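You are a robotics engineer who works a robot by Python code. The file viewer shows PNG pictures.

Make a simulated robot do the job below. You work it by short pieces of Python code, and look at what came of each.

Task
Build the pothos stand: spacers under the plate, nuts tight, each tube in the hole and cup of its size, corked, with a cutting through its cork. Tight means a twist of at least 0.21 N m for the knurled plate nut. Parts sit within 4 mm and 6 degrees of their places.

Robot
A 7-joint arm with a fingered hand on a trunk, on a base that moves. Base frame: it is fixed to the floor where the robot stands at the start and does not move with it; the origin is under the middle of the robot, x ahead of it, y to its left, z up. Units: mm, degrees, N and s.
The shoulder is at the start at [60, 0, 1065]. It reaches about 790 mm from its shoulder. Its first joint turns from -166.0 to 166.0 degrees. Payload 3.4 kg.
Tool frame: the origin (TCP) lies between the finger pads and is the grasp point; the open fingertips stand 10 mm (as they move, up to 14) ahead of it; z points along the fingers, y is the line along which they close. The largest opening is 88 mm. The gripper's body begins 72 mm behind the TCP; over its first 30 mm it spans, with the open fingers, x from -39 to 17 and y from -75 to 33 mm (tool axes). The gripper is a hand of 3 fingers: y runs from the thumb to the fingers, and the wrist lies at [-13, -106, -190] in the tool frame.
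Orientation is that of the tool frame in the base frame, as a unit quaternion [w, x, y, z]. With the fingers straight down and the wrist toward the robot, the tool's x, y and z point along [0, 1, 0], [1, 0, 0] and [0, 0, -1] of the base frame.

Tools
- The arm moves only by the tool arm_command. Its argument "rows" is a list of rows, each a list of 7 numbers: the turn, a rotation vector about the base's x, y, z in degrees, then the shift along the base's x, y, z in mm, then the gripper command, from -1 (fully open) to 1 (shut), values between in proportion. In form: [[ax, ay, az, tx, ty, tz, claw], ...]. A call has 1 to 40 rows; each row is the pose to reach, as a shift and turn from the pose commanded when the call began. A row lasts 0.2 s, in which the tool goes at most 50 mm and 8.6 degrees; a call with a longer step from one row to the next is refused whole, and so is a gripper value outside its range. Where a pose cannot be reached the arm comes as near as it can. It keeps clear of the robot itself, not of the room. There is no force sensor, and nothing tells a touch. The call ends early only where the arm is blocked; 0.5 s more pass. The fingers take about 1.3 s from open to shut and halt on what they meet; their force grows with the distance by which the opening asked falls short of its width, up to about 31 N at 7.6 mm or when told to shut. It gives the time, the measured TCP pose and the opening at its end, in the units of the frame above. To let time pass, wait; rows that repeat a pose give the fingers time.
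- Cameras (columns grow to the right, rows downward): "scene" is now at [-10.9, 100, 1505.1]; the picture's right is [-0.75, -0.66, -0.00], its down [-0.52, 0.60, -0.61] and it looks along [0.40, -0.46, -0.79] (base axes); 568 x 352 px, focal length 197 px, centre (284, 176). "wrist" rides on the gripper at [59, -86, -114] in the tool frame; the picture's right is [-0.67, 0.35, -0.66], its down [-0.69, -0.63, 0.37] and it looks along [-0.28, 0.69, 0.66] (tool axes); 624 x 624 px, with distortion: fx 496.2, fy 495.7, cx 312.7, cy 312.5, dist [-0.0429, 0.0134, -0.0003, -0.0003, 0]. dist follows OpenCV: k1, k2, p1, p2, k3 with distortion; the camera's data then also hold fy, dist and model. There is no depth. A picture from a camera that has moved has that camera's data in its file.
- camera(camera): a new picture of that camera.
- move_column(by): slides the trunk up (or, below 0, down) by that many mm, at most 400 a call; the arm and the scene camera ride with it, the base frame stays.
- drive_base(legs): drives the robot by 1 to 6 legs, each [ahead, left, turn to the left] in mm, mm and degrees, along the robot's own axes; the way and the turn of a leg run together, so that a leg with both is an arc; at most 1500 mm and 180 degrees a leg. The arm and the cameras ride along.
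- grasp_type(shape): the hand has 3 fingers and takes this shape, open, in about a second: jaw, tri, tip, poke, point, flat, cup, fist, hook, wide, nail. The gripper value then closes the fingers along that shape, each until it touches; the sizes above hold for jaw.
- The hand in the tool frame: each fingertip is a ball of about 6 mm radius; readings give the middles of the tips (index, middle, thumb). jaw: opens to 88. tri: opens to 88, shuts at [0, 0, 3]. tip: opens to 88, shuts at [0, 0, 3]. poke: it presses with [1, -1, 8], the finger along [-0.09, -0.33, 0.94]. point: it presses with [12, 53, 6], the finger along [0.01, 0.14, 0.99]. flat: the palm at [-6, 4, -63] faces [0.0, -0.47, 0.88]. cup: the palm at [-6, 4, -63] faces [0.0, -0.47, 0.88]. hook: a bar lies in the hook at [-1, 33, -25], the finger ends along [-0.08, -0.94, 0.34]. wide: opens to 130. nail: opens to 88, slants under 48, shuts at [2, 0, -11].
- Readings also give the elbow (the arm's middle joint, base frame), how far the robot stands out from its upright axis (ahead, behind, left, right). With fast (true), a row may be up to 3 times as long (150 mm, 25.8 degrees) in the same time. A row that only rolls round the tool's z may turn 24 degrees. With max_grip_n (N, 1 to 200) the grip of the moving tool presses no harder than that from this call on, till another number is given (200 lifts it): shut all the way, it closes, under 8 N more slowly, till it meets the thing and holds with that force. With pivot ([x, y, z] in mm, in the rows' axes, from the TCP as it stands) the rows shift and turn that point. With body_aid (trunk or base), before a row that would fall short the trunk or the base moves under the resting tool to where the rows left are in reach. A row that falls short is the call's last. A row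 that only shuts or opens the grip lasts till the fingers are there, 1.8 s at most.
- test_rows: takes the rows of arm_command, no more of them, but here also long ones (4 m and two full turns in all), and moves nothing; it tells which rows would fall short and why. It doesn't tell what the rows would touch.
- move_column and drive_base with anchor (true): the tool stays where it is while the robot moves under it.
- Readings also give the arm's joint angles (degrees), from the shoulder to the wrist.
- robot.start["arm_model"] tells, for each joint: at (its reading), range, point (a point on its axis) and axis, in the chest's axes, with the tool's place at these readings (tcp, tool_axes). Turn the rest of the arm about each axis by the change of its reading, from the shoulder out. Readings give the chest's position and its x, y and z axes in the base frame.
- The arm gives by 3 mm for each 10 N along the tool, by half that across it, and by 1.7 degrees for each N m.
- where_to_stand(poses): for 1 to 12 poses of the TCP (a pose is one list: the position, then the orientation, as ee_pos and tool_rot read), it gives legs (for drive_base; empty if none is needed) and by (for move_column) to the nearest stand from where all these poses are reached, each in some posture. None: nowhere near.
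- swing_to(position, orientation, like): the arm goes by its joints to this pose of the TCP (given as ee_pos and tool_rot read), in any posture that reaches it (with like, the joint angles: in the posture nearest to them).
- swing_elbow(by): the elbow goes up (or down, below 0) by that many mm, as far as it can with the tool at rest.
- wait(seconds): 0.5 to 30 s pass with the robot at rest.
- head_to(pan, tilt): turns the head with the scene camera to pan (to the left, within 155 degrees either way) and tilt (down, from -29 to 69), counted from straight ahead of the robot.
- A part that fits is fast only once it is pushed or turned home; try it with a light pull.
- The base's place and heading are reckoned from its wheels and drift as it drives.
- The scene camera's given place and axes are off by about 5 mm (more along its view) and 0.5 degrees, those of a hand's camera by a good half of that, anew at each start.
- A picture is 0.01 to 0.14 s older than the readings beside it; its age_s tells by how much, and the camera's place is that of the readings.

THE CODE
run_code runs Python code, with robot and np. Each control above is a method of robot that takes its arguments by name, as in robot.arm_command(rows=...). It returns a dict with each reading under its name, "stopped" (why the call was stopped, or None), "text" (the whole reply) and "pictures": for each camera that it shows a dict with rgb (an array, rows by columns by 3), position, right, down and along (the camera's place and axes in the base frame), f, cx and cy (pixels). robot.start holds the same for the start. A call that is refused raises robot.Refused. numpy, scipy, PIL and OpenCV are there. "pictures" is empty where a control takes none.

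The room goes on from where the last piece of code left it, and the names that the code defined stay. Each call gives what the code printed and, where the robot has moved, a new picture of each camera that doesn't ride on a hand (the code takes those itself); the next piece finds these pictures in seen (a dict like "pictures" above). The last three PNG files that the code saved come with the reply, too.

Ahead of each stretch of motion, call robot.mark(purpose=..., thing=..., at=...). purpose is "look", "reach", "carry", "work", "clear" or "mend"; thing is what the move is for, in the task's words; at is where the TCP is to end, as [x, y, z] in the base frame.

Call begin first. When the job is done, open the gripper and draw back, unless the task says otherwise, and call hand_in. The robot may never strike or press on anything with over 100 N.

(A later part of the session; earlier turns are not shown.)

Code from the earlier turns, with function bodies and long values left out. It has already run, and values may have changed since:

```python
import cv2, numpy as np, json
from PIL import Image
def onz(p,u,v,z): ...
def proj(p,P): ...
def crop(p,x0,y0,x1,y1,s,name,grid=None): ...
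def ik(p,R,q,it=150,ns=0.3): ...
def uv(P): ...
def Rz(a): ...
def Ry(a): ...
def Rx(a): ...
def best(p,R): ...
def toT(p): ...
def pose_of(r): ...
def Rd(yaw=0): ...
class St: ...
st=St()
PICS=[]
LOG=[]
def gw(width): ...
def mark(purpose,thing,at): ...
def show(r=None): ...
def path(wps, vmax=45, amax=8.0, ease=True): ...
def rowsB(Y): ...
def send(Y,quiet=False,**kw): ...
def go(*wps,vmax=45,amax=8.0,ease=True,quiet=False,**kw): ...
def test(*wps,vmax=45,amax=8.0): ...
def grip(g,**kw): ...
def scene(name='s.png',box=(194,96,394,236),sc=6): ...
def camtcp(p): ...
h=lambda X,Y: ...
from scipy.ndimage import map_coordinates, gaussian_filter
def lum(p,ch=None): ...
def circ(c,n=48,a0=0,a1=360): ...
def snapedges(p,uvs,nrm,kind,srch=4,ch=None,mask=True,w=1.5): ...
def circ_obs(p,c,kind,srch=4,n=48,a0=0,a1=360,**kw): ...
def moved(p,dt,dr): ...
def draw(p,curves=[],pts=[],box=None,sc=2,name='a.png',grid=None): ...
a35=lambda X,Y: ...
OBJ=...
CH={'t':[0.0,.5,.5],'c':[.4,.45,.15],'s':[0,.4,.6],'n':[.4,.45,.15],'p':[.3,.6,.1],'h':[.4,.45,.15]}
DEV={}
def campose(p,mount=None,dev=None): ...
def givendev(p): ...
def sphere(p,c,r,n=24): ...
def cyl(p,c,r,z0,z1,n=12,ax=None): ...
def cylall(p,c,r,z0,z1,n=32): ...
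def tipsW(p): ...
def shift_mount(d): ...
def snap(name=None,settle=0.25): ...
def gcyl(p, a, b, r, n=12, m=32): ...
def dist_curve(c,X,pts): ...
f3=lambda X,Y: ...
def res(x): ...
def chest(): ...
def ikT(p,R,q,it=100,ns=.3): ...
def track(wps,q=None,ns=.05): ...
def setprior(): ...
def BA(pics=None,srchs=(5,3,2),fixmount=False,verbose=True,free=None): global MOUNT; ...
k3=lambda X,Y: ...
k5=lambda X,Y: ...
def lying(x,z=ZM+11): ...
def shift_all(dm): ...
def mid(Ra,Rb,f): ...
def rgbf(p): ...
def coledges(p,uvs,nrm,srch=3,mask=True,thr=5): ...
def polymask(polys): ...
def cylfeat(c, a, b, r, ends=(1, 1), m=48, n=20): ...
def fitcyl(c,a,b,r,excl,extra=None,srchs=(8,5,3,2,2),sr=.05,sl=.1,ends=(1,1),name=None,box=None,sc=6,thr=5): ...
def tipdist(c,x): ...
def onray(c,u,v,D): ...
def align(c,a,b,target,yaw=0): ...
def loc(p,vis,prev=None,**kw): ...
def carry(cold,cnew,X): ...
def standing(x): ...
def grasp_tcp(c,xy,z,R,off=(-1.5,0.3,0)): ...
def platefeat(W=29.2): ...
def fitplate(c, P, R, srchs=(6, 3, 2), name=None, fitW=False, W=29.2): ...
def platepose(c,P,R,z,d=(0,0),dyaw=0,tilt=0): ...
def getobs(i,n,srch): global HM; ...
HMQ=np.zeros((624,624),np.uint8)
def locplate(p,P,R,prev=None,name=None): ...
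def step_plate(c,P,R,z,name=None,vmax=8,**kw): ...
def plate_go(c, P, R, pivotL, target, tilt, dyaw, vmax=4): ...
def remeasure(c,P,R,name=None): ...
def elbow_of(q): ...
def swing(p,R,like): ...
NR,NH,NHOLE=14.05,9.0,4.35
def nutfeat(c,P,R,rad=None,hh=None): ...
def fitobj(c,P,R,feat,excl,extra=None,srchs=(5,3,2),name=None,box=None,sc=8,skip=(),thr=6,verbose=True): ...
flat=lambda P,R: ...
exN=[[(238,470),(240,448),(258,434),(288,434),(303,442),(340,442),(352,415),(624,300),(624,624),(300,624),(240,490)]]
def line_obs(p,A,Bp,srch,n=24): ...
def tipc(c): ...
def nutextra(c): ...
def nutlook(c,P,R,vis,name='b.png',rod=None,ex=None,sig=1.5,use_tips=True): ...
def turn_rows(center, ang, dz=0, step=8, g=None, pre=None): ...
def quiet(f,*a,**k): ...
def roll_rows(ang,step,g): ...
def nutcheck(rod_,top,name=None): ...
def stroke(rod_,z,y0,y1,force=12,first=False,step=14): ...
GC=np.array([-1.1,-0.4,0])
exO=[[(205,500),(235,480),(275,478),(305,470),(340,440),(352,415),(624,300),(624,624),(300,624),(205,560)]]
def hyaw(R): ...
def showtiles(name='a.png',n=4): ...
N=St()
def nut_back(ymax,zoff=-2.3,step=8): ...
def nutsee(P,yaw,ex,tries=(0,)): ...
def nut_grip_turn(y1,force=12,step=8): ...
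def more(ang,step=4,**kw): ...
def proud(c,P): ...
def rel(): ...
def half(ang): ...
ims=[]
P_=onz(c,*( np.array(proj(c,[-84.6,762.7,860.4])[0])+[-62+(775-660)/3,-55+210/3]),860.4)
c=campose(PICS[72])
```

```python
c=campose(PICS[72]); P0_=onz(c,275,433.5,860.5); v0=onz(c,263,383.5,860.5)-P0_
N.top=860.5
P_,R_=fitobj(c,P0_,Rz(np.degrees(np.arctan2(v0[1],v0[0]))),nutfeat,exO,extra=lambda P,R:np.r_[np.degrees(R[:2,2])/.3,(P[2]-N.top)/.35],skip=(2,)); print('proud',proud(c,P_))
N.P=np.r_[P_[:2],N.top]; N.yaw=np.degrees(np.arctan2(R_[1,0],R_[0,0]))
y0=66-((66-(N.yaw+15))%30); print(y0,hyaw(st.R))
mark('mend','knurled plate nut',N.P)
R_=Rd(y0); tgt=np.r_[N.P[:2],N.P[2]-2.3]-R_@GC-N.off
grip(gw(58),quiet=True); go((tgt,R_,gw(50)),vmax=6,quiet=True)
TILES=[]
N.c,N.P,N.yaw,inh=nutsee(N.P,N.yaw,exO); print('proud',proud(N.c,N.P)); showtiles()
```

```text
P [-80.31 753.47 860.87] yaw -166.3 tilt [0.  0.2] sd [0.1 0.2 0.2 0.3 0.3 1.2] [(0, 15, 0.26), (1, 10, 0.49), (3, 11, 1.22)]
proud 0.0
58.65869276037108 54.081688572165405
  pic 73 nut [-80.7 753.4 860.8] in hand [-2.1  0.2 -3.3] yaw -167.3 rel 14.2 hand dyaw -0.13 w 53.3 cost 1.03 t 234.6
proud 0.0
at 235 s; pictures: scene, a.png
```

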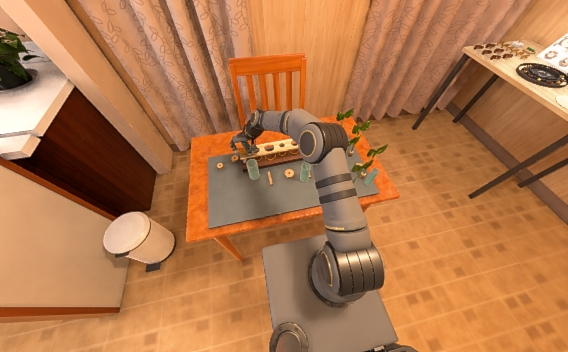

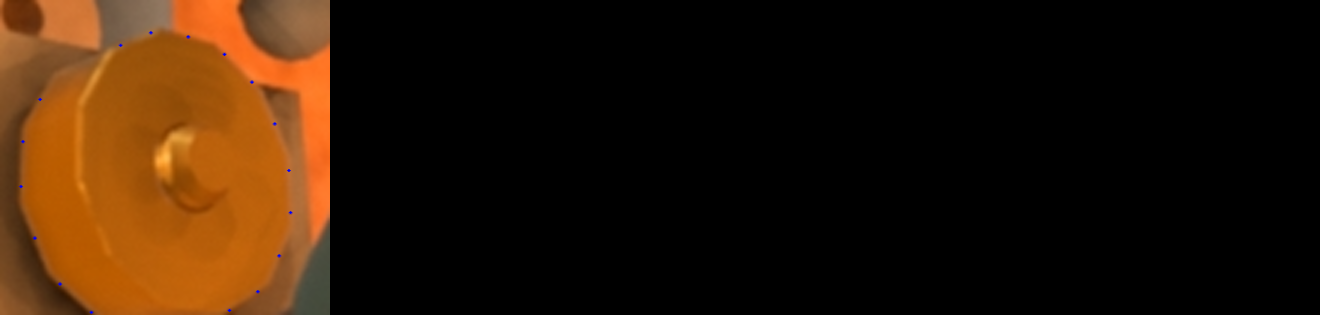

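```python
GC=np.array([-0.4,-0.4,0])
e=st.R@(inh-GC); e[2]=0.5
TILES=[]
go((st.p+e*.9,st.R,gw(38)),quiet=True)
r=grip(gw(18),max_grip_n=200,quiet=True); print(r['grip_width'],r['fingertips'])
N.c,N.P,N.yaw,inh=nutsee(N.P,N.yaw,exN)
def half(ang,step=8):
    cen=st.p+st.R@GC; r0=rel(); send(turn_rows(cen,ang,dz=ang/360*1.25,step=step),quiet=True)
    N.c,N.P,N.yaw,inh=nutsee(N.P,N.yaw+ang,exN,tries=(0,10,20)); d=(rel()-r0+8)%30-8; N.top+=(ang+d)/360*1.25
    tp=np.array(st.r['fingertips']); print('  hand',ang,'rel change %.1f'%d,'proud %.2f'%proud(N.c,N.P),tp.tolist())
    return np.linalg.norm(inh[:2]-GC[:2])<2.4 and abs(d)<4 and tp[:2,1].min()>11.5 and tp[2,1]<-14.5
for k in range(3):
    if not half(-30): break
showtiles()
```

```text
21.8 [[0.2, 13.6, 2.3], [-10.7, 14.2, 2.2], [2.6, -15.5, 1.1]]
  pic 74 nut [-80.1 754.9 860.8] in hand [-3.6  0.3 -2.6] yaw -166.6 rel 14.7 hand dyaw -0.04 w 21.8 cost 1.42 t 236.5
  pic 75 nut [-79.4 755.4 860.6] in hand [-4.4 -0.  -2.5] yaw 158.0 rel 9.1 hand dyaw 0.44 w 20.2 cost 0.90 t 238.2
  hand -30 rel change -5.3 proud 0.55 [[6.2, 13.1, 3.0], [-8.7, 17.3, 2.7], [-4.1, -17.5, 1.8]]
at 238 s; pictures: scene, a.png
```

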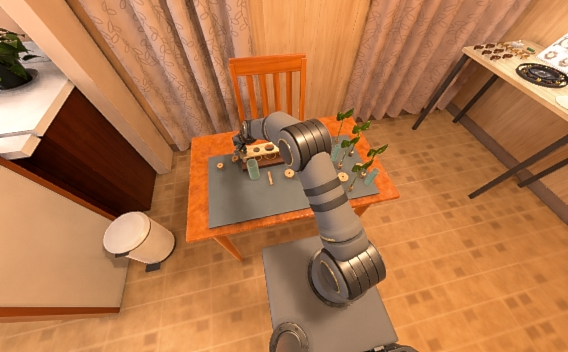

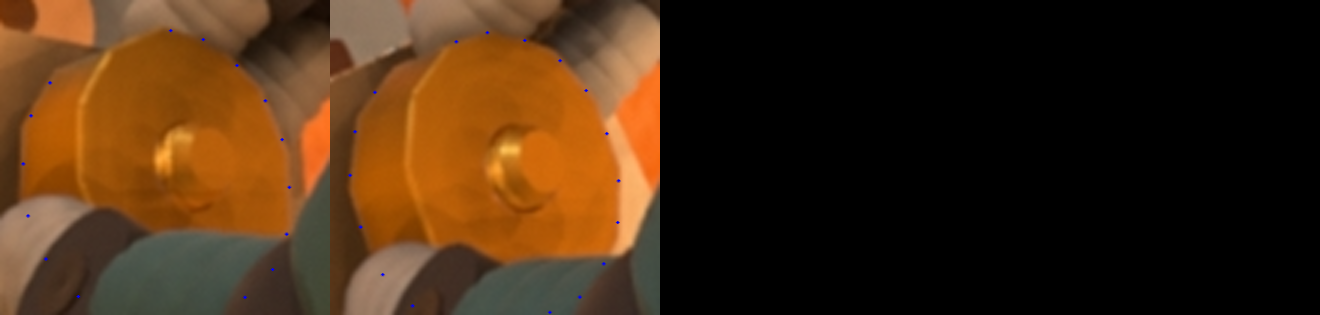

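```python
def bgyaw(p):
    p['sig']=4; p['mask']=HMQ; c=quiet(loc,p,['cA','cB'],p['i'],srchs=(5,3,2)); return DEV[p['i']].round(2)
y_=N.yaw
cen=st.p+st.R@np.array([-3.5,0,0]); send(turn_rows(cen,-10,step=4),quiet=True)
N.c,N.P,N.yaw,inh=nutsee(N.P,N.yaw-3,exN,tries=(0,)); print('nut turned',round(N.yaw-y_,1),st.r['fingertips'],givendev(PICS[-1]).round(2))
showtiles(); Image.fromarray(np.hstack([PICS[75]['rgb'],PICS[76]['rgb']])).save('b.png')
```

```text
pic 76 nut [-79.2 755.8 860.6] in hand [-4.6  0.3 -2. ] yaw 149.7 rel 10.8 hand dyaw 0.60 w 20.2 cost 0.85 t 239.6
nut turned -8.3 [[5.5, 12.6, 3.4], [-8.7, 17.3, 2.7], [-1.3, -17.2, 2.0]] [-2.04 -0.65  0.62  0.05  0.27  0.6 ]
at 240 s; pictures: scene, a.png, b.png
```

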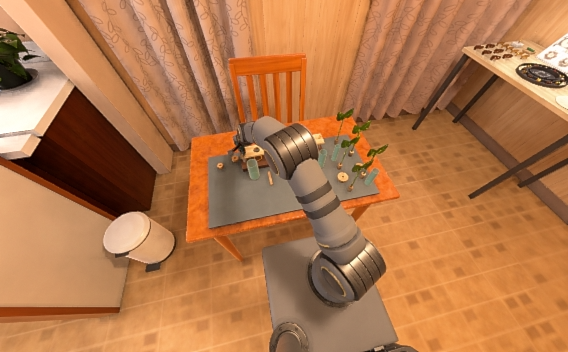

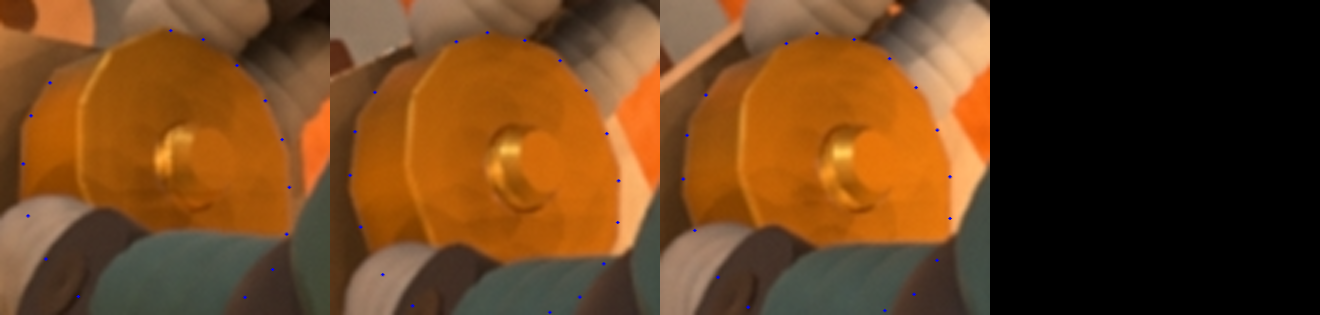

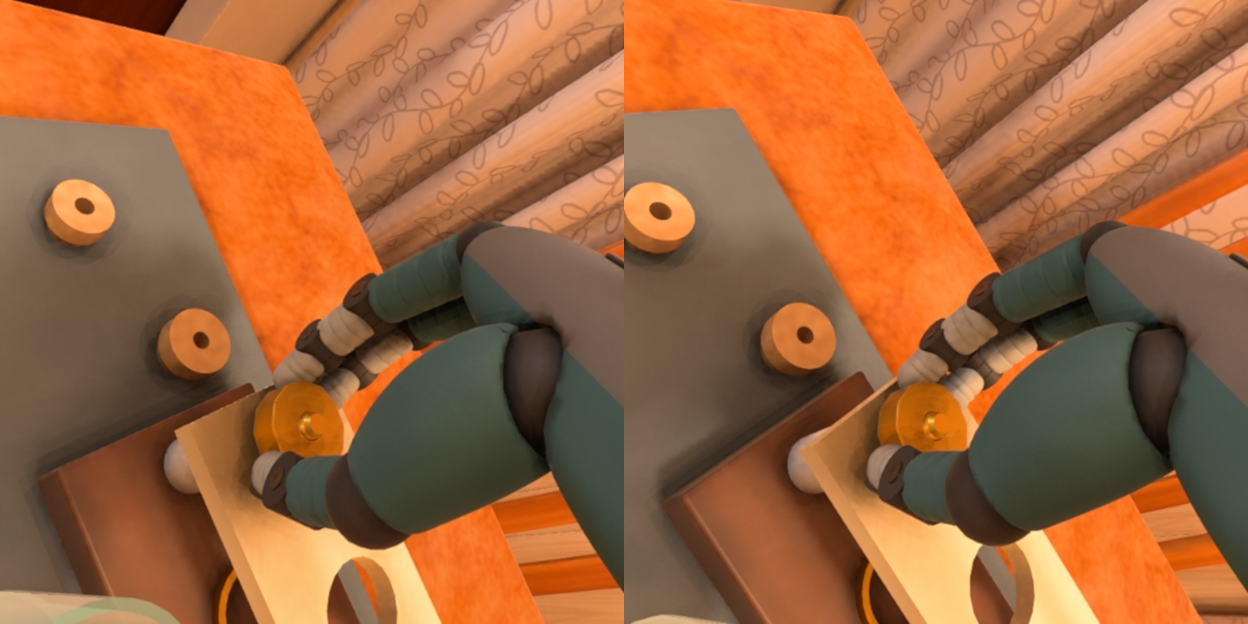

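```python
def nudge(ang,cx=-3.0):
    y_=N.yaw; cen=st.p+st.R@np.array([cx,0,0]); send(turn_rows(cen,ang,step=5),quiet=True)
    N.c,N.P,N.yaw,inh=nutsee(N.P,N.yaw+ang*.6,exN,tries=(0,)); d=N.yaw-y_; N.top+=d/360*1.25
    tp=np.array(st.r['fingertips']); print('  hand',ang,'nut',round(d,1),tp.tolist(),givendev(PICS[-1]).round(2))
    return d,inh,tp
TILES=[]
for k in range(3):
    d,inh,tp=nudge(-15)
    if d>-9 or inh[0]<-6 or tp[0,1]<10.5: break
showtiles()
```

```text
pic 77 nut [-79.3 754.8 860.4] in hand [-5.1 -1.3 -1.6] yaw 135.1 rel 11.2 hand dyaw 0.32 w 18.2 cost 1.48 t 241.1
  hand -15 nut -14.7 [[5.1, 10.1, 3.3], [-8.7, 17.3, 2.7], [1.8, -15.9, 2.2]] [-3.21  1.36  1.13 -0.07  0.33  0.32]
at 241 s; pictures: scene, a.png
```

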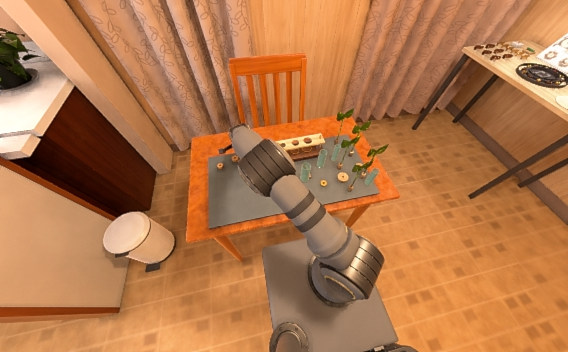

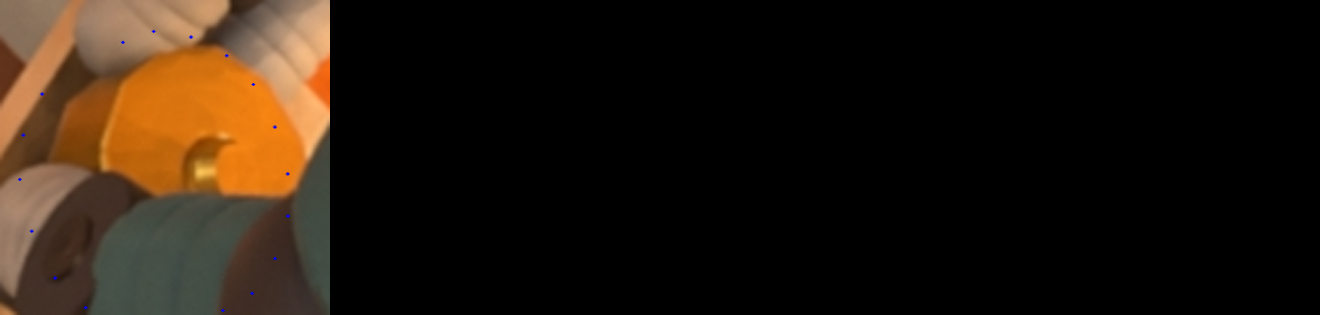

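```python
grip(gw(54),quiet=True)
p=snap(); g=givendev(p); DEV[p['i']]=np.r_[g[:3]/2.5+(p['tp']-p['cp'])/2.5,g[3:]/2]; c=campose(p); print(g)
crop(p,230,360,390,500,8,'a.png',20)
```

```text
pic 78 given dev [-0.95  0.75  1.08 -0.19  0.19 -0.03]
[-0.94804504  0.75351019  1.08419625 -0.18724351  0.19145315 -0.0262893 ]
at 243 s; pictures: scene, a.png
```

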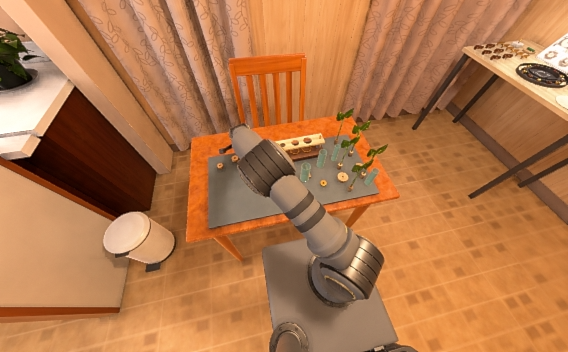

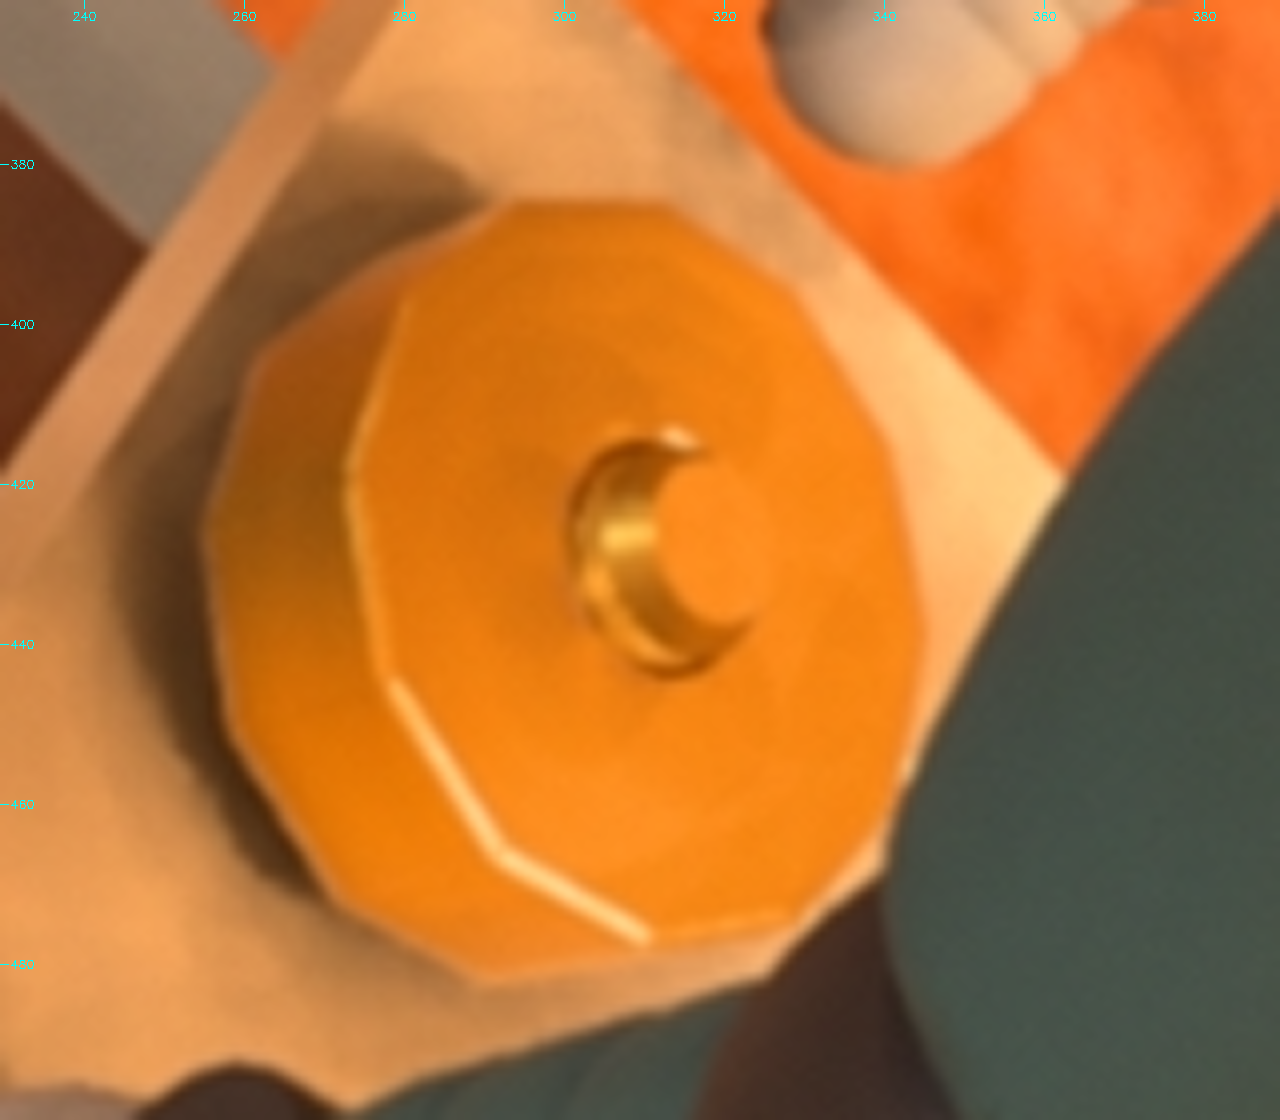

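```python
import inspect
p=snap('w.png'); scene('s.png'); print(st.r['text'])
```

```text
pic 79 given dev [-0.95  0.75  1.08 -0.19  0.19 -0.03]
clock: 242.6
ee_pos: [728.1, -213.2, 858.6]
tool_rot: [-0.001, 0.814, 0.581, -0.001]
grip_width: 52.7
shape: jaw
fingertips: [[5.3, 34.3, 2.6], [-10.2, 33.0, 2.9], [0.1, -35.1, 1.8]]
joint angles: [-41.8, 50.9, -26.9, 81.1, 18.4, 17.6, 10.1]
elbow: [357.4, -138.4, 1206.1]
joints allow a turn about the tool's z of: [60.0, -80.0]
trunk travel left (down, up): [-538.0, 52.0]
robot x, y, heading: [90.8, -167.6, -23.4]
stands out: [664.0, 269.0, 281.0, 277.0]
chest position: [90.4, -166.8, 1065.3]
chest axes: [[0.9168, -0.3994, 0.0], [0.3994, 0.9168, -0.001], [0.0004, 0.0009, 1.0]]
head pan, tilt: [-12.0, 55.9]
at 243 s; pictures: w.png, s.png
```

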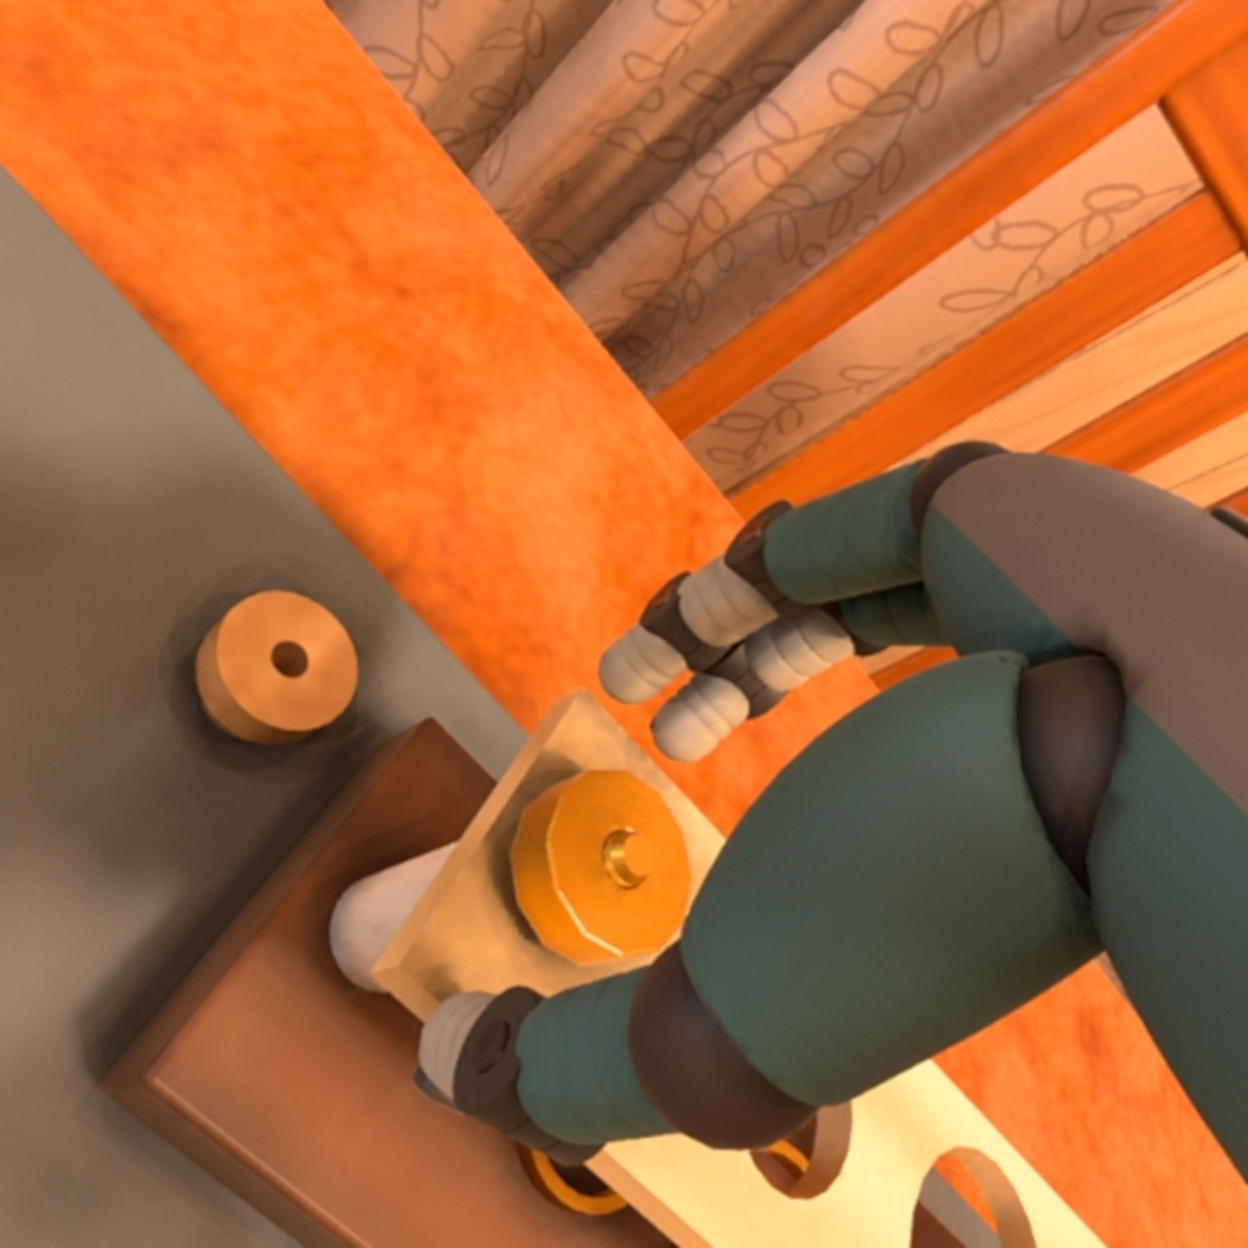

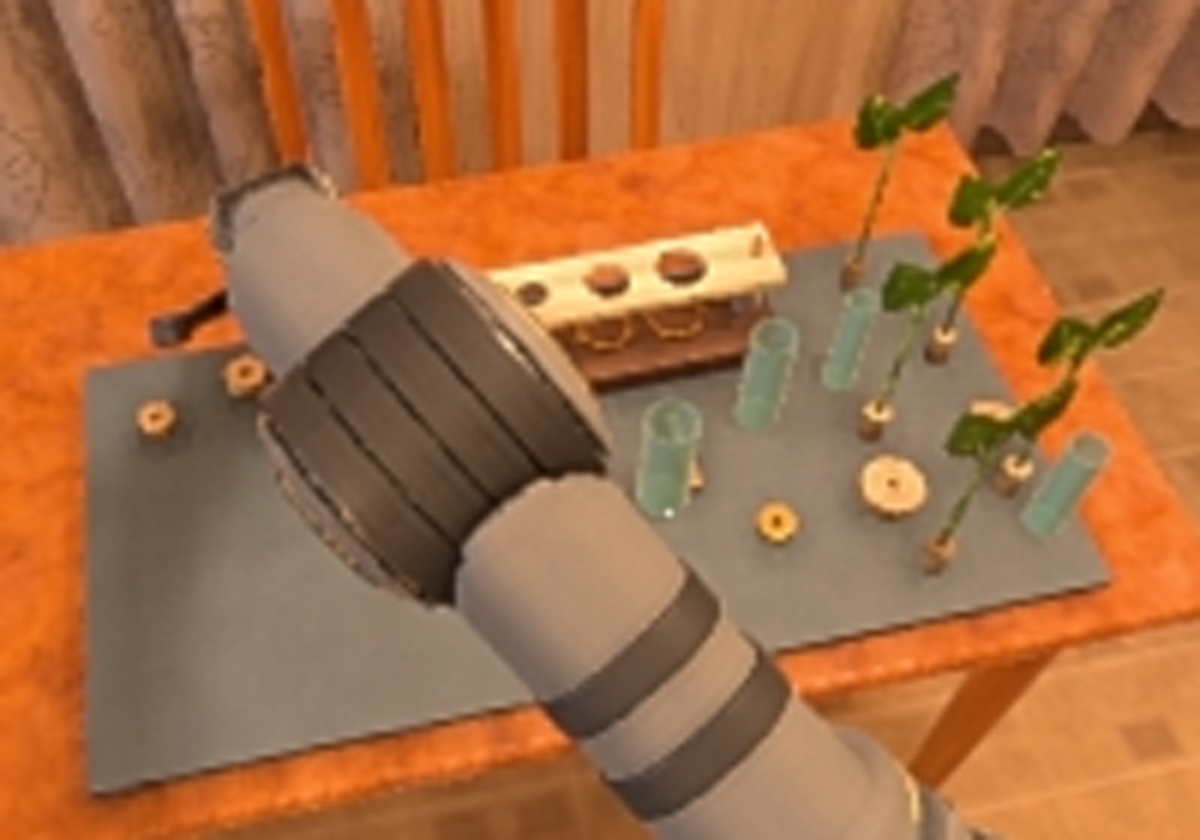

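```python
import re
for k in range(len(LOG)-32,len(LOG)):
    p_,R_,t_=LOG[k]
    d={l.split(':')[0]:l.split(':',1)[1] for l in t_.split('\n') if ':' in l}
    print(k,p_.round(1),round(hyaw(R_),1),d.get('clock'),d.get('grip_width'),d.get('fingertips'))
c=campose(PICS[79],dev=np.r_[givendev(PICS[79])[:3]/2.5+(PICS[79]['tp']-PICS[79]['cp'])/2.5,givendev(PICS[79])[3:]/2])
P0=onz(c,313,429,N.top); print(P0, N.P,N.yaw)
N.c,N.P,N.yaw,inh=nutsee(P0,N.yaw,exO,tries=(0,10,20))
X,_,id_=nutfeat(N.c,N.P,Rz(N.yaw)); draw(N.c,[N.P+X[id_>=0]@Rz(N.yaw).T],box=(230,360,370,500),sc=8,name='a.png')
draw(N.c,[],box=(230,360,370,500),sc=8,name='b.png');
```

```text
71 [-84.8 765.6 860.1] 48.6  169.3  49.8  [[5.4, 29.9, 3.3], [-9.0, 29.7, 2.4], [0.0, -31.1, 3.5]]
72 [-84.8 765.6 860.1] 48.6  171.2  19.9  [[5.3, 15.0, 3.9], [-8.7, 15.5, 3.5], [-0.2, -18.1, 1.3]]
73 [-84.3 767.2 859.7] -42.0  174.3  20.5  [[5.9, 15.1, 3.6], [-8.8, 13.8, 2.4], [2.3, -17.2, 1.5]]
74 [-84.6 766.5 859.7] 49.7  177.8  48.0  [[5.2, 30.2, 4.7], [-8.8, 29.5, 2.6], [0.0, -30.6, 2.7]]
75 [-84.6 766.5 859.7] 49.7  179.4  18.1  [[5.2, 14.9, 3.6], [-10.1, 14.3, 3.8], [0.1, -18.4, 2.8]]
76 [-84.2 768.1 859.4] -41.3  182.5  16.2  [[6.0, 14.3, 4.6], [-8.9, 13.4, 3.2], [-1.6, -18.6, 3.0]]
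77 [-84.  768.1 859.4] -49.3  183.5  16.6  [[6.0, 14.3, 4.6], [-8.9, 13.4, 3.2], [1.3, -18.3, 2.4]]
78 [-85.2 765.5 859.4] 46.7  187.3  47.9  [[5.3, 29.2, 2.7], [-9.2, 29.9, 3.9], [-0.3, -30.3, 3.1]]
79 [-85.2 765.5 859.4] 46.7  189.3  17.9  [[5.3, 15.4, 2.4], [-10.3, 15.2, 3.6], [-0.3, -18.0, 1.6]]
80 [-84.7 767.1 859.1] -44.3  192.4  17.4  [[3.4, 15.5, 3.8], [-8.3, 14.7, 4.6], [0.7, -17.1, 2.9]]
81 [-85.6 765.6 859.1] 44.9  196.5  48.0  [[4.4, 30.0, 3.8], [-9.3, 30.8, 2.5], [0.4, -30.7, 1.6]]
82 [-85.6 765.6 859.1] 44.9  198.4  18.9  [[4.6, 14.9, 3.8], [-10.3, 16.1, 3.0], [-0.4, -18.7, 2.7]]
83 [-85.  767.2 858.8] -46.1  201.5  18.8  [[5.2, 15.3, 3.8], [-10.3, 16.1, 3.0], [-0.8, -18.2, 2.6]]
84 [-84.3 764.  858.8] 41.4  205.5  47.4  [[4.4, 30.8, 2.9], [-8.9, 29.2, 2.9], [-0.2, -30.5, 2.1]]
85 [-84.3 764.  858.8] 41.4  207.5  21.4  [[3.9, 15.7, 2.2], [-9.1, 16.1, 3.1], [-0.2, -17.0, 1.7]]
86 [-83.7 765.6 858.5] -49.6  210.7  20.4  [[5.9, 14.9, 2.8], [-9.4, 14.4, 3.3], [-0.2, -17.0, 1.7]]
87 [-84.1 763.8 858.5] 46.3  214.1  48.2  [[5.0, 29.3, 3.7], [-9.2, 30.7, 3.7], [-0.6, -30.6, 2.6]]
88 [-84.1 763.8 858.5] 46.3  215.9  20.8  [[4.5, 15.0, 3.4], [-10.4, 14.6, 2.7], [0.0, -17.1, 1.8]]
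89 [-83.6 765.4 858.2] -44.7  219.0  19.0  [[4.3, 14.7, 4.1], [-9.1, 15.3, 3.1], [0.0, -17.1, 1.8]]
90 [-84.7 763.6 858.2] 50.6  222.4  48.3  [[4.8, 29.9, 3.8], [-9.4, 30.3, 4.2], [-0.1, -30.6, 1.9]]
91 [-84.7 763.6 858.2] 50.6  224.3  19.4  [[5.0, 15.2, 4.0], [-10.1, 13.7, 3.2], [-0.4, -18.3, 1.5]]
92 [-84.3 765.3 857.8] -40.4  227.5  9.3  [[4.8, 0.4, 1.0], [-9.4, 10.1, 2.5], [5.2, -7.4, 0.2]]
93 [-85.6 763.4 857.8] 54.1  230.6  48.6  [[4.4, 29.2, 4.6], [-8.2, 30.3, 2.7], [-0.9, -31.5, 1.6]]
94 [-85.6 763.4 857.8] 54.1  232.0  28.1  [[5.0, 10.2, 4.0], [-9.8, 21.0, 4.3], [0.0, -29.2, 3.1]]
95 [-85.6 763.4 857.8] 54.1  233.2  59.2  [[5.3, 35.5, 3.0], [-9.1, 35.3, 2.8], [0.8, -36.6, 3.3]]
96 [-81.5 752.1 857.9] 58.7  234.6  53.3  [[5.4, 30.8, 3.0], [-8.9, 31.8, 2.6], [0.4, -34.7, 3.5]]
97 [-81.2 753.7 858.4] 58.7  235.5  38.2  [[4.9, 21.9, 3.2], [-8.8, 24.5, 2.1], [-0.1, -23.9, 2.2]]
98 [-81.2 753.7 858.4] 58.7  236.5  21.8  [[0.2, 13.6, 2.3], [-10.7, 14.2, 2.2], [2.6, -15.5, 1.1]]
99 [-81.2 754.  858.2] 28.7  238.2  20.2  [[6.2, 13.1, 3.0], [-8.7, 17.3, 2.7], [-4.1, -17.5, 1.8]]
100 [-81.4 754.5 858.2] 18.7  239.6  20.2  [[5.5, 12.6, 3.4], [-8.7, 17.3, 2.7], [-1.3, -17.2, 2.0]]
101 [-81.6 755.3 858.2] 3.7  241.1  18.2  [[5.1, 10.1, 3.3], [-8.7, 17.3, 2.7], [1.8, -15.9, 2.2]]
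102 [-81.6 755.3 858.2] 3.7  242.6  52.7  [[5.3, 34.3, 2.6], [-10.2, 33.0, 2.9], [0.1, -35.1, 1.8]]
[-75.81065153 756.43382284 860.32634791] [-79.32381526 754.82818998 860.37730011] 135.05336355296242
  pic 80 nut [-76.7 755.5 860.7] in hand [-5.8 -0.1 -1.9] yaw 149.2 rel 25.5 hand dyaw -0.03 w 52.7 cost 0.76 t 242.6
at 243 s; pictures: a.png, b.png
```

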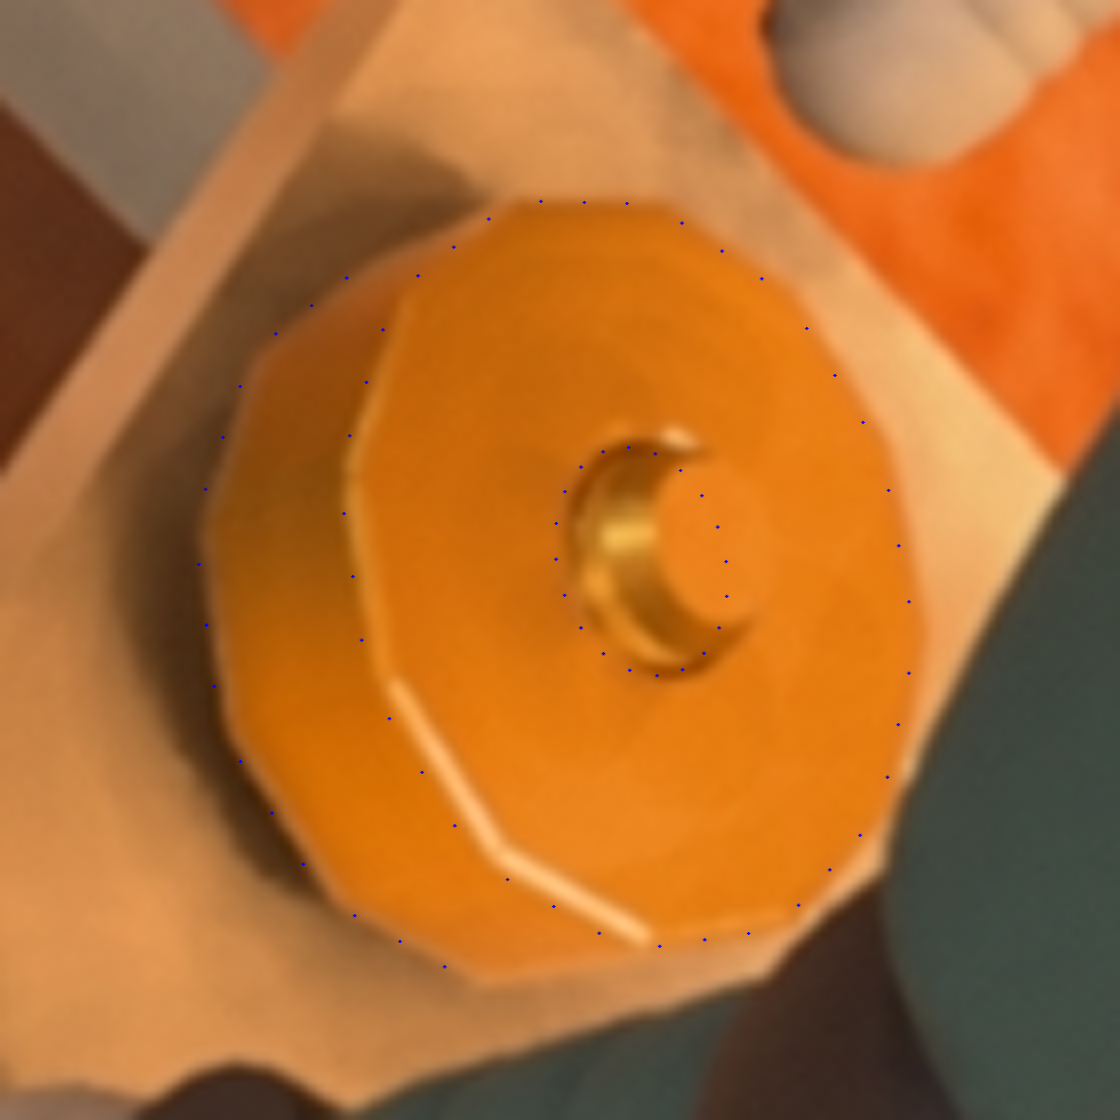

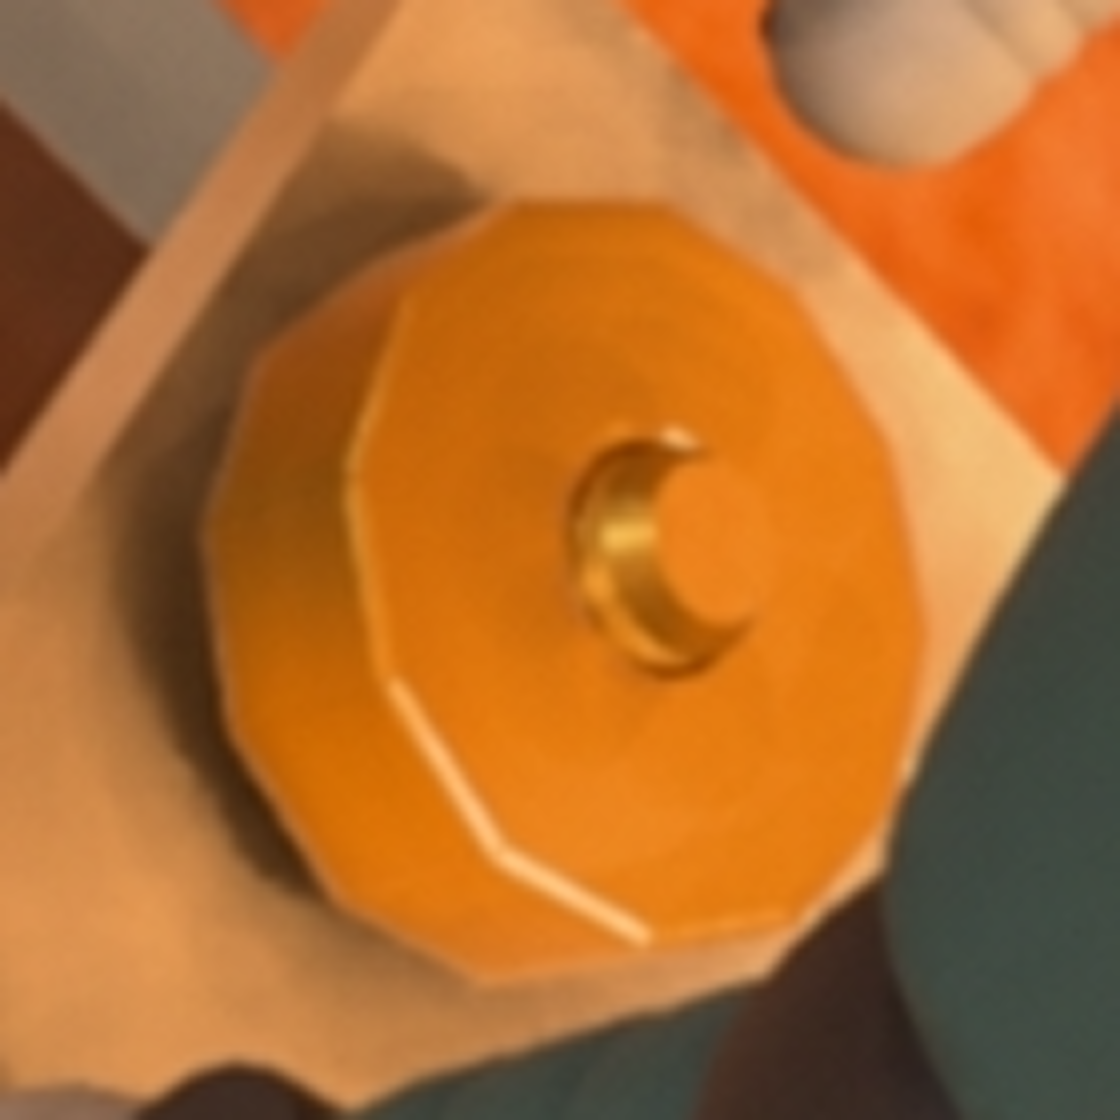

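```python
for p in PICS[48:]:
    g=givendev(p); gt=p['cR'].T@g[:3]
    print(p['i'],'yaw %.0f'%hyaw(p['cR']),'w %.0f'%(p['tips'][:2,1].mean()-p['tips'][2,1]),'dev',g.round(2),'tool',gt.round(1),'tp-cp',(p['cR'].T@(p['tp']-p['cp'])).round(1),'dyawTCP %.2f'%(hyaw(p['tR'])-hyaw(p['cR'])))
TILES2=TILES[-16:]; T=TILES2+[np.zeros_like(TILES2[0])]*(-len(TILES2)%4); Image.fromarray(np.vstack([np.hstack(T[k:k+4]) for k in range(0,len(T),4)])).save('a.png')
```

```text
48 yaw -50 w 4 dev [ 3.43 -1.3  -0.57  0.28 -0.43 -0.06] tool [-3.2  1.8  0.6] tp-cp [-3.   3.3 -0.3] dyawTCP -0.04
49 yaw 66 w 62 dev [-0.99  0.61  0.35 -0.14  0.07  0.03] tool [-0.2  1.2 -0.4] tp-cp [-1.3 -1.1  0.6] dyawTCP 0.02
50 yaw 69 w 62 dev [-0.07  0.2  -0.93 -0.3  -0.04 -0.11] tool [-0.2  0.1  0.9] tp-cp [-0.3 -0.3  2.3] dyawTCP 0.04
51 yaw -41 w 31 dev [-0.12  1.8   0.63  0.27  0.02 -0.1 ] tool [ 1.3  1.3 -0.6] tp-cp [0.5 0.2 0.2] dyawTCP -0.18
52 yaw 52 w 60 dev [-0.75  1.01  1.95  0.09  0.16 -0.05] tool [-0.3  1.2 -2. ] tp-cp [ 0.7  0.1 -0.8] dyawTCP -0.12
53 yaw -42 w 33 dev [0.52 0.75 1.69 0.45 0.08 0.01] tool [ 0.1  0.9 -1.7] tp-cp [ 0.3 -0.9 -0.7] dyawTCP 0.01
54 yaw 51 w 61 dev [-0.11  1.    0.71  0.1   0.2   0.2 ] tool [-0.7  0.7 -0.7] tp-cp [-1.1 -0.3 -0.2] dyawTCP 0.03
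55 yaw -42 w 32 dev [ 2.04  0.44  0.62  0.38 -0.01  0.04] tool [-1.2  1.7 -0.6] tp-cp [-1.8  1.1  0.3] dyawTCP 0.12
56 yaw 49 w 61 dev [0.28 1.02 0.94 0.05 0.22 0.13] tool [-1.   0.5 -0.9] tp-cp [ 0.2  0.9 -1.3] dyawTCP 0.20
57 yaw -42 w 32 dev [ 1.57 -0.2   0.82  0.33 -0.17 -0.14] tool [-1.3  0.9 -0.8] tp-cp [ 0.1  1.8 -0.3] dyawTCP -0.24
58 yaw 50 w 60 dev [-0.39  0.3   0.45 -0.15  0.3   0.03] tool [ 0.   0.5 -0.5] tp-cp [-0.3 -0.4  0. ] dyawTCP -0.08
59 yaw -41 w 32 dev [ 1.97  1.28  1.29  0.34  0.08 -0.28] tool [-0.6  2.3 -1.3] tp-cp [-0.7 -0.5  0.1] dyawTCP -0.14
60 yaw -49 w 32 dev [ 1.04 -0.68  0.99  0.17 -0.1  -0.06] tool [-1.2  0.3 -1. ] tp-cp [-0.8 -0.5  0.2] dyawTCP -0.10
61 yaw 47 w 60 dev [-0.41  0.85  0.21  0.15  0.18 -0.01] tool [-0.3  0.9 -0.2] tp-cp [ 1.4 -0.1  0.4] dyawTCP -0.18
62 yaw -44 w 32 dev [ 0.71  1.1  -0.36  0.47 -0.32  0.2 ] tool [0.3 1.3 0.4] tp-cp [-0.3  0.5  1.1] dyawTCP 0.22
63 yaw 45 w 61 dev [-0.97 -0.79 -0.46  0.13 -0.    0.11] tool [1.2 0.1 0.5] tp-cp [-0.4 -0.3  1.3] dyawTCP -0.00
64 yaw -46 w 34 dev [0.95 1.5  1.18 0.34 0.07 0.08] tool [ 0.4  1.7 -1.2] tp-cp [0.5 0.4 1.2] dyawTCP 0.18
65 yaw 41 w 60 dev [-0.36  0.03 -0.13 -0.1   0.17 -0.1 ] tool [0.2 0.3 0.1] tp-cp [ 1.1 -1.5  2.2] dyawTCP -0.01
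66 yaw -50 w 32 dev [ 1.11  0.01  1.06  0.33 -0.03  0.21] tool [-0.7  0.8 -1.1] tp-cp [-0.4 -0.9  0.7] dyawTCP 0.13
67 yaw 46 w 61 dev [ 0.58 -0.22  0.52 -0.03 -0.14  0.04] tool [-0.2 -0.6 -0.5] tp-cp [ 0.5  0.7 -0.5] dyawTCP -0.02
68 yaw -45 w 32 dev [-0.07 -0.19  0.37  0.31 -0.23  0.29] tool [-0.1 -0.2 -0.4] tp-cp [ 0.1 -0.1 -0. ] dyawTCP 0.27
69 yaw 51 w 61 dev [0.01 0.53 2.48 0.   0.06 0.2 ] tool [-0.4  0.3 -2.5] tp-cp [-0.1  0.7 -0.8] dyawTCP 0.28
70 yaw -40 w 13 dev [0.02 1.01 0.76 0.64 0.18 0.24] tool [ 0.6  0.8 -0.8] tp-cp [ 1.  -0.2 -0.8] dyawTCP 0.10
71 yaw 54 w 61 dev [ 0.35 -0.41  0.53  0.33  0.18 -0.  ] tool [ 0.1 -0.5 -0.5] tp-cp [-0.1 -0.4  0.2] dyawTCP -0.07
72 yaw 54 w 45 dev [-0.04 -0.3   0.39  0.22  0.24 -0.04] tool [ 0.3 -0.1 -0.4] tp-cp [ 0.1 -0.1  0.3] dyawTCP -0.07
73 yaw 59 w 66 dev [-0.38 -0.38 -0.29  0.07 -0.   -0.13] tool [0.5 0.1 0.3] tp-cp [ 0.8 -0.7  0.6] dyawTCP -0.23
74 yaw 59 w 29 dev [-1.35 -1.9   0.95 -0.05  0.11 -0.04] tool [ 2.3  0.2 -0.9] tp-cp [ 2.5 -1.7  1.3] dyawTCP -0.08
75 yaw 29 w 33 dev [-2.13  0.32 -0.74 -0.14  0.22  0.44] tool [1.7 1.3 0.7] tp-cp [ 3.6 -0.4 -0.4] dyawTCP 0.41
76 yaw 19 w 32 dev [-2.04 -0.65  0.62  0.05  0.27  0.6 ] tool [ 2.1  0.  -0.6] tp-cp [ 3.1  0.3 -0.2] dyawTCP 0.68
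77 yaw 4 w 30 dev [-3.21  1.36  1.13 -0.07  0.33  0.32] tool [ 3.1  1.6 -1.1] tp-cp [ 4.1  0.2 -0.3] dyawTCP 0.37
78 yaw 4 w 69 dev [-0.95  0.75  1.08 -0.19  0.19 -0.03] tool [ 0.9  0.8 -1.1] tp-cp [ 1.2 -1.1 -0.4] dyawTCP -0.04
79 yaw 4 w 69 dev [-0.95  0.75  1.08 -0.19  0.19 -0.03] tool [ 0.9  0.8 -1.1] tp-cp [ 1.2 -1.1 -0.4] dyawTCP -0.04
80 yaw 4 w 69 dev [-0.95  0.75  1.08 -0.19  0.19 -0.03] tool [ 0.9  0.8 -1.1] tp-cp [ 1.2 -1.1 -0.4] dyawTCP -0.04
at 243 s; pictures: a.png
```

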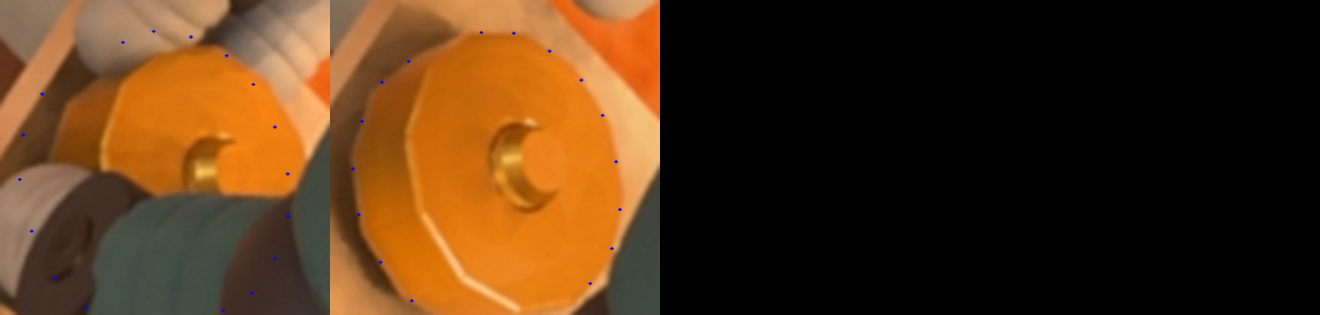

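```python
def cam0(i):
    p=PICS[i]; g=givendev(p); return campose(p,dev=np.r_[g[:3]/2.5+(p['tp']-p['cp'])/2.5,g[3:]/2])
def topview(c,cen,z,half=22,sc=10):
    xs=np.arange(-half,half,1/sc); U,V=np.meshgrid(cen[0]+xs,cen[1]-xs)
    q=proj(c,np.c_[U.ravel(),V.ravel(),np.full(U.size,z)]).reshape(*U.shape,2).astype(np.float32)
    return cv2.remap(c['rgb'],q[...,0],q[...,1],cv2.INTER_CUBIC)
ims=[]
for i in [68,69,70,71,73,74,75,76,77,78]:
    c=cam0(i); cen=(-84.3,765) if i<70 else (-79,755)
    im=topview(c,cen,860.4,half=22,sc=7).copy(); cv2.putText(im,'%d yaw %.0f'%(i,hyaw(c['Rt'])),(5,20),0,.6,(255,255,255),2); ims.append(im)
Image.fromarray(np.vstack([np.hstack(ims[:5]),np.hstack(ims[5:])])).save('a.png')
```

```text
at 243 s; pictures: a.png
```

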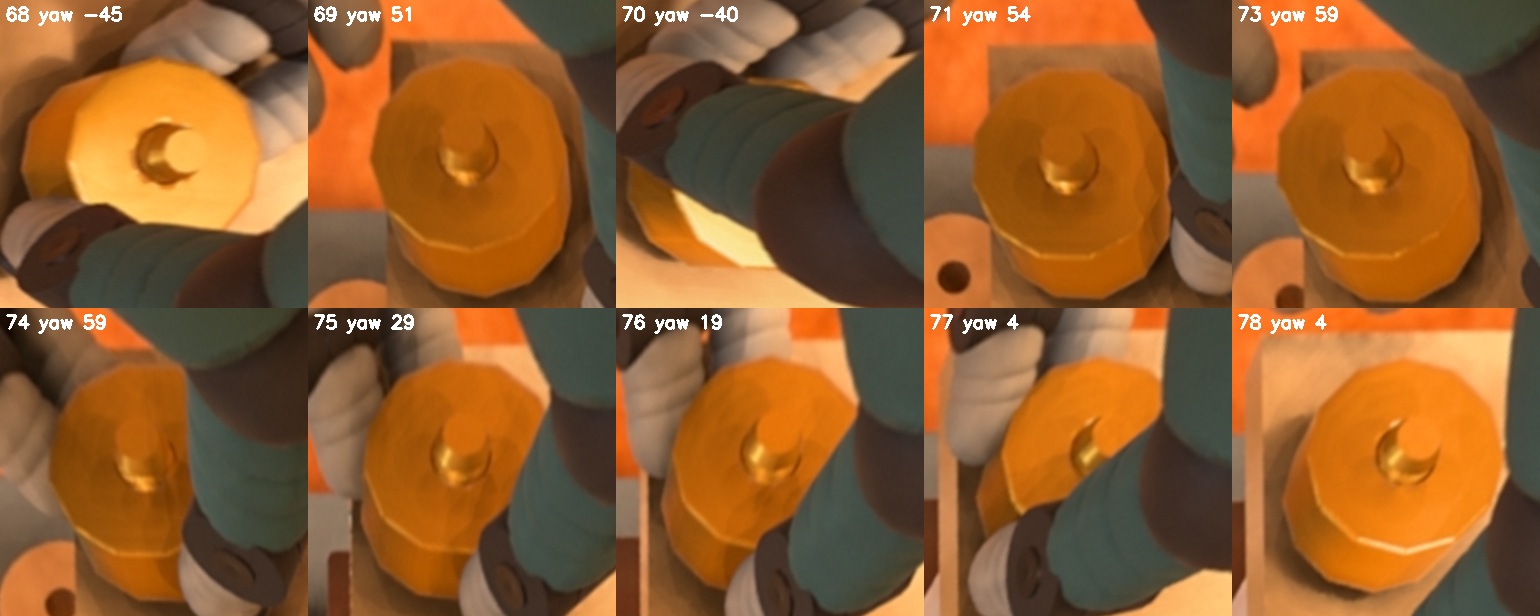

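```python
GC=np.array([0.0,-0.4,0.]); TILES.clear(); print(N.off)
N.off=np.array([0.,0.3,0.5])
mark('work','left plate nut',[N.P[0],N.P[1],858])
ok=nut_back(54); print(ok,st.p,hyaw(st.R))
def nutview(c,P,yaw,txt=''):
    im=topview(c,P,N.top,half=22,sc=7).copy()
    for k in range(12):
        a=np.radians(yaw+30*k); cv2.circle(im,(int(round((22+NR*np.cos(a))*7)),int(round((22-NR*np.sin(a))*7))),2,(0,0,255),-1)
    cv2.putText(im,'%d y%.0f %s'%(c['i'],hyaw(c['Rt']),txt),(5,20),0,.6,(255,255,255),2); return im
N.c,N.P,N.yaw,inh=nutsee(N.P,N.yaw,exO,tries=(0,10,-10))
Image.fromarray(nutview(N.c,N.P,N.yaw)).save('a.png')
```

```text
[0.3 0.6 0.3]
  pic 81 nut [-76.8 754.9 860.8] in hand [ 1.  -0.7 -2.9] yaw 149.7 rel 13.6 hand dyaw -0.06 w 47.3 cost 0.85 t 244.7
True [-76.94734029 755.43105808 857.52634791] 46.18827175497043
  pic 82 nut [-76.8 755.  860.7] in hand [ 1.  -0.6 -2.8] yaw 149.5 rel 13.3 hand dyaw -0.06 w 47.3 cost 0.83 t 244.7
at 245 s; pictures: scene, a.png
```

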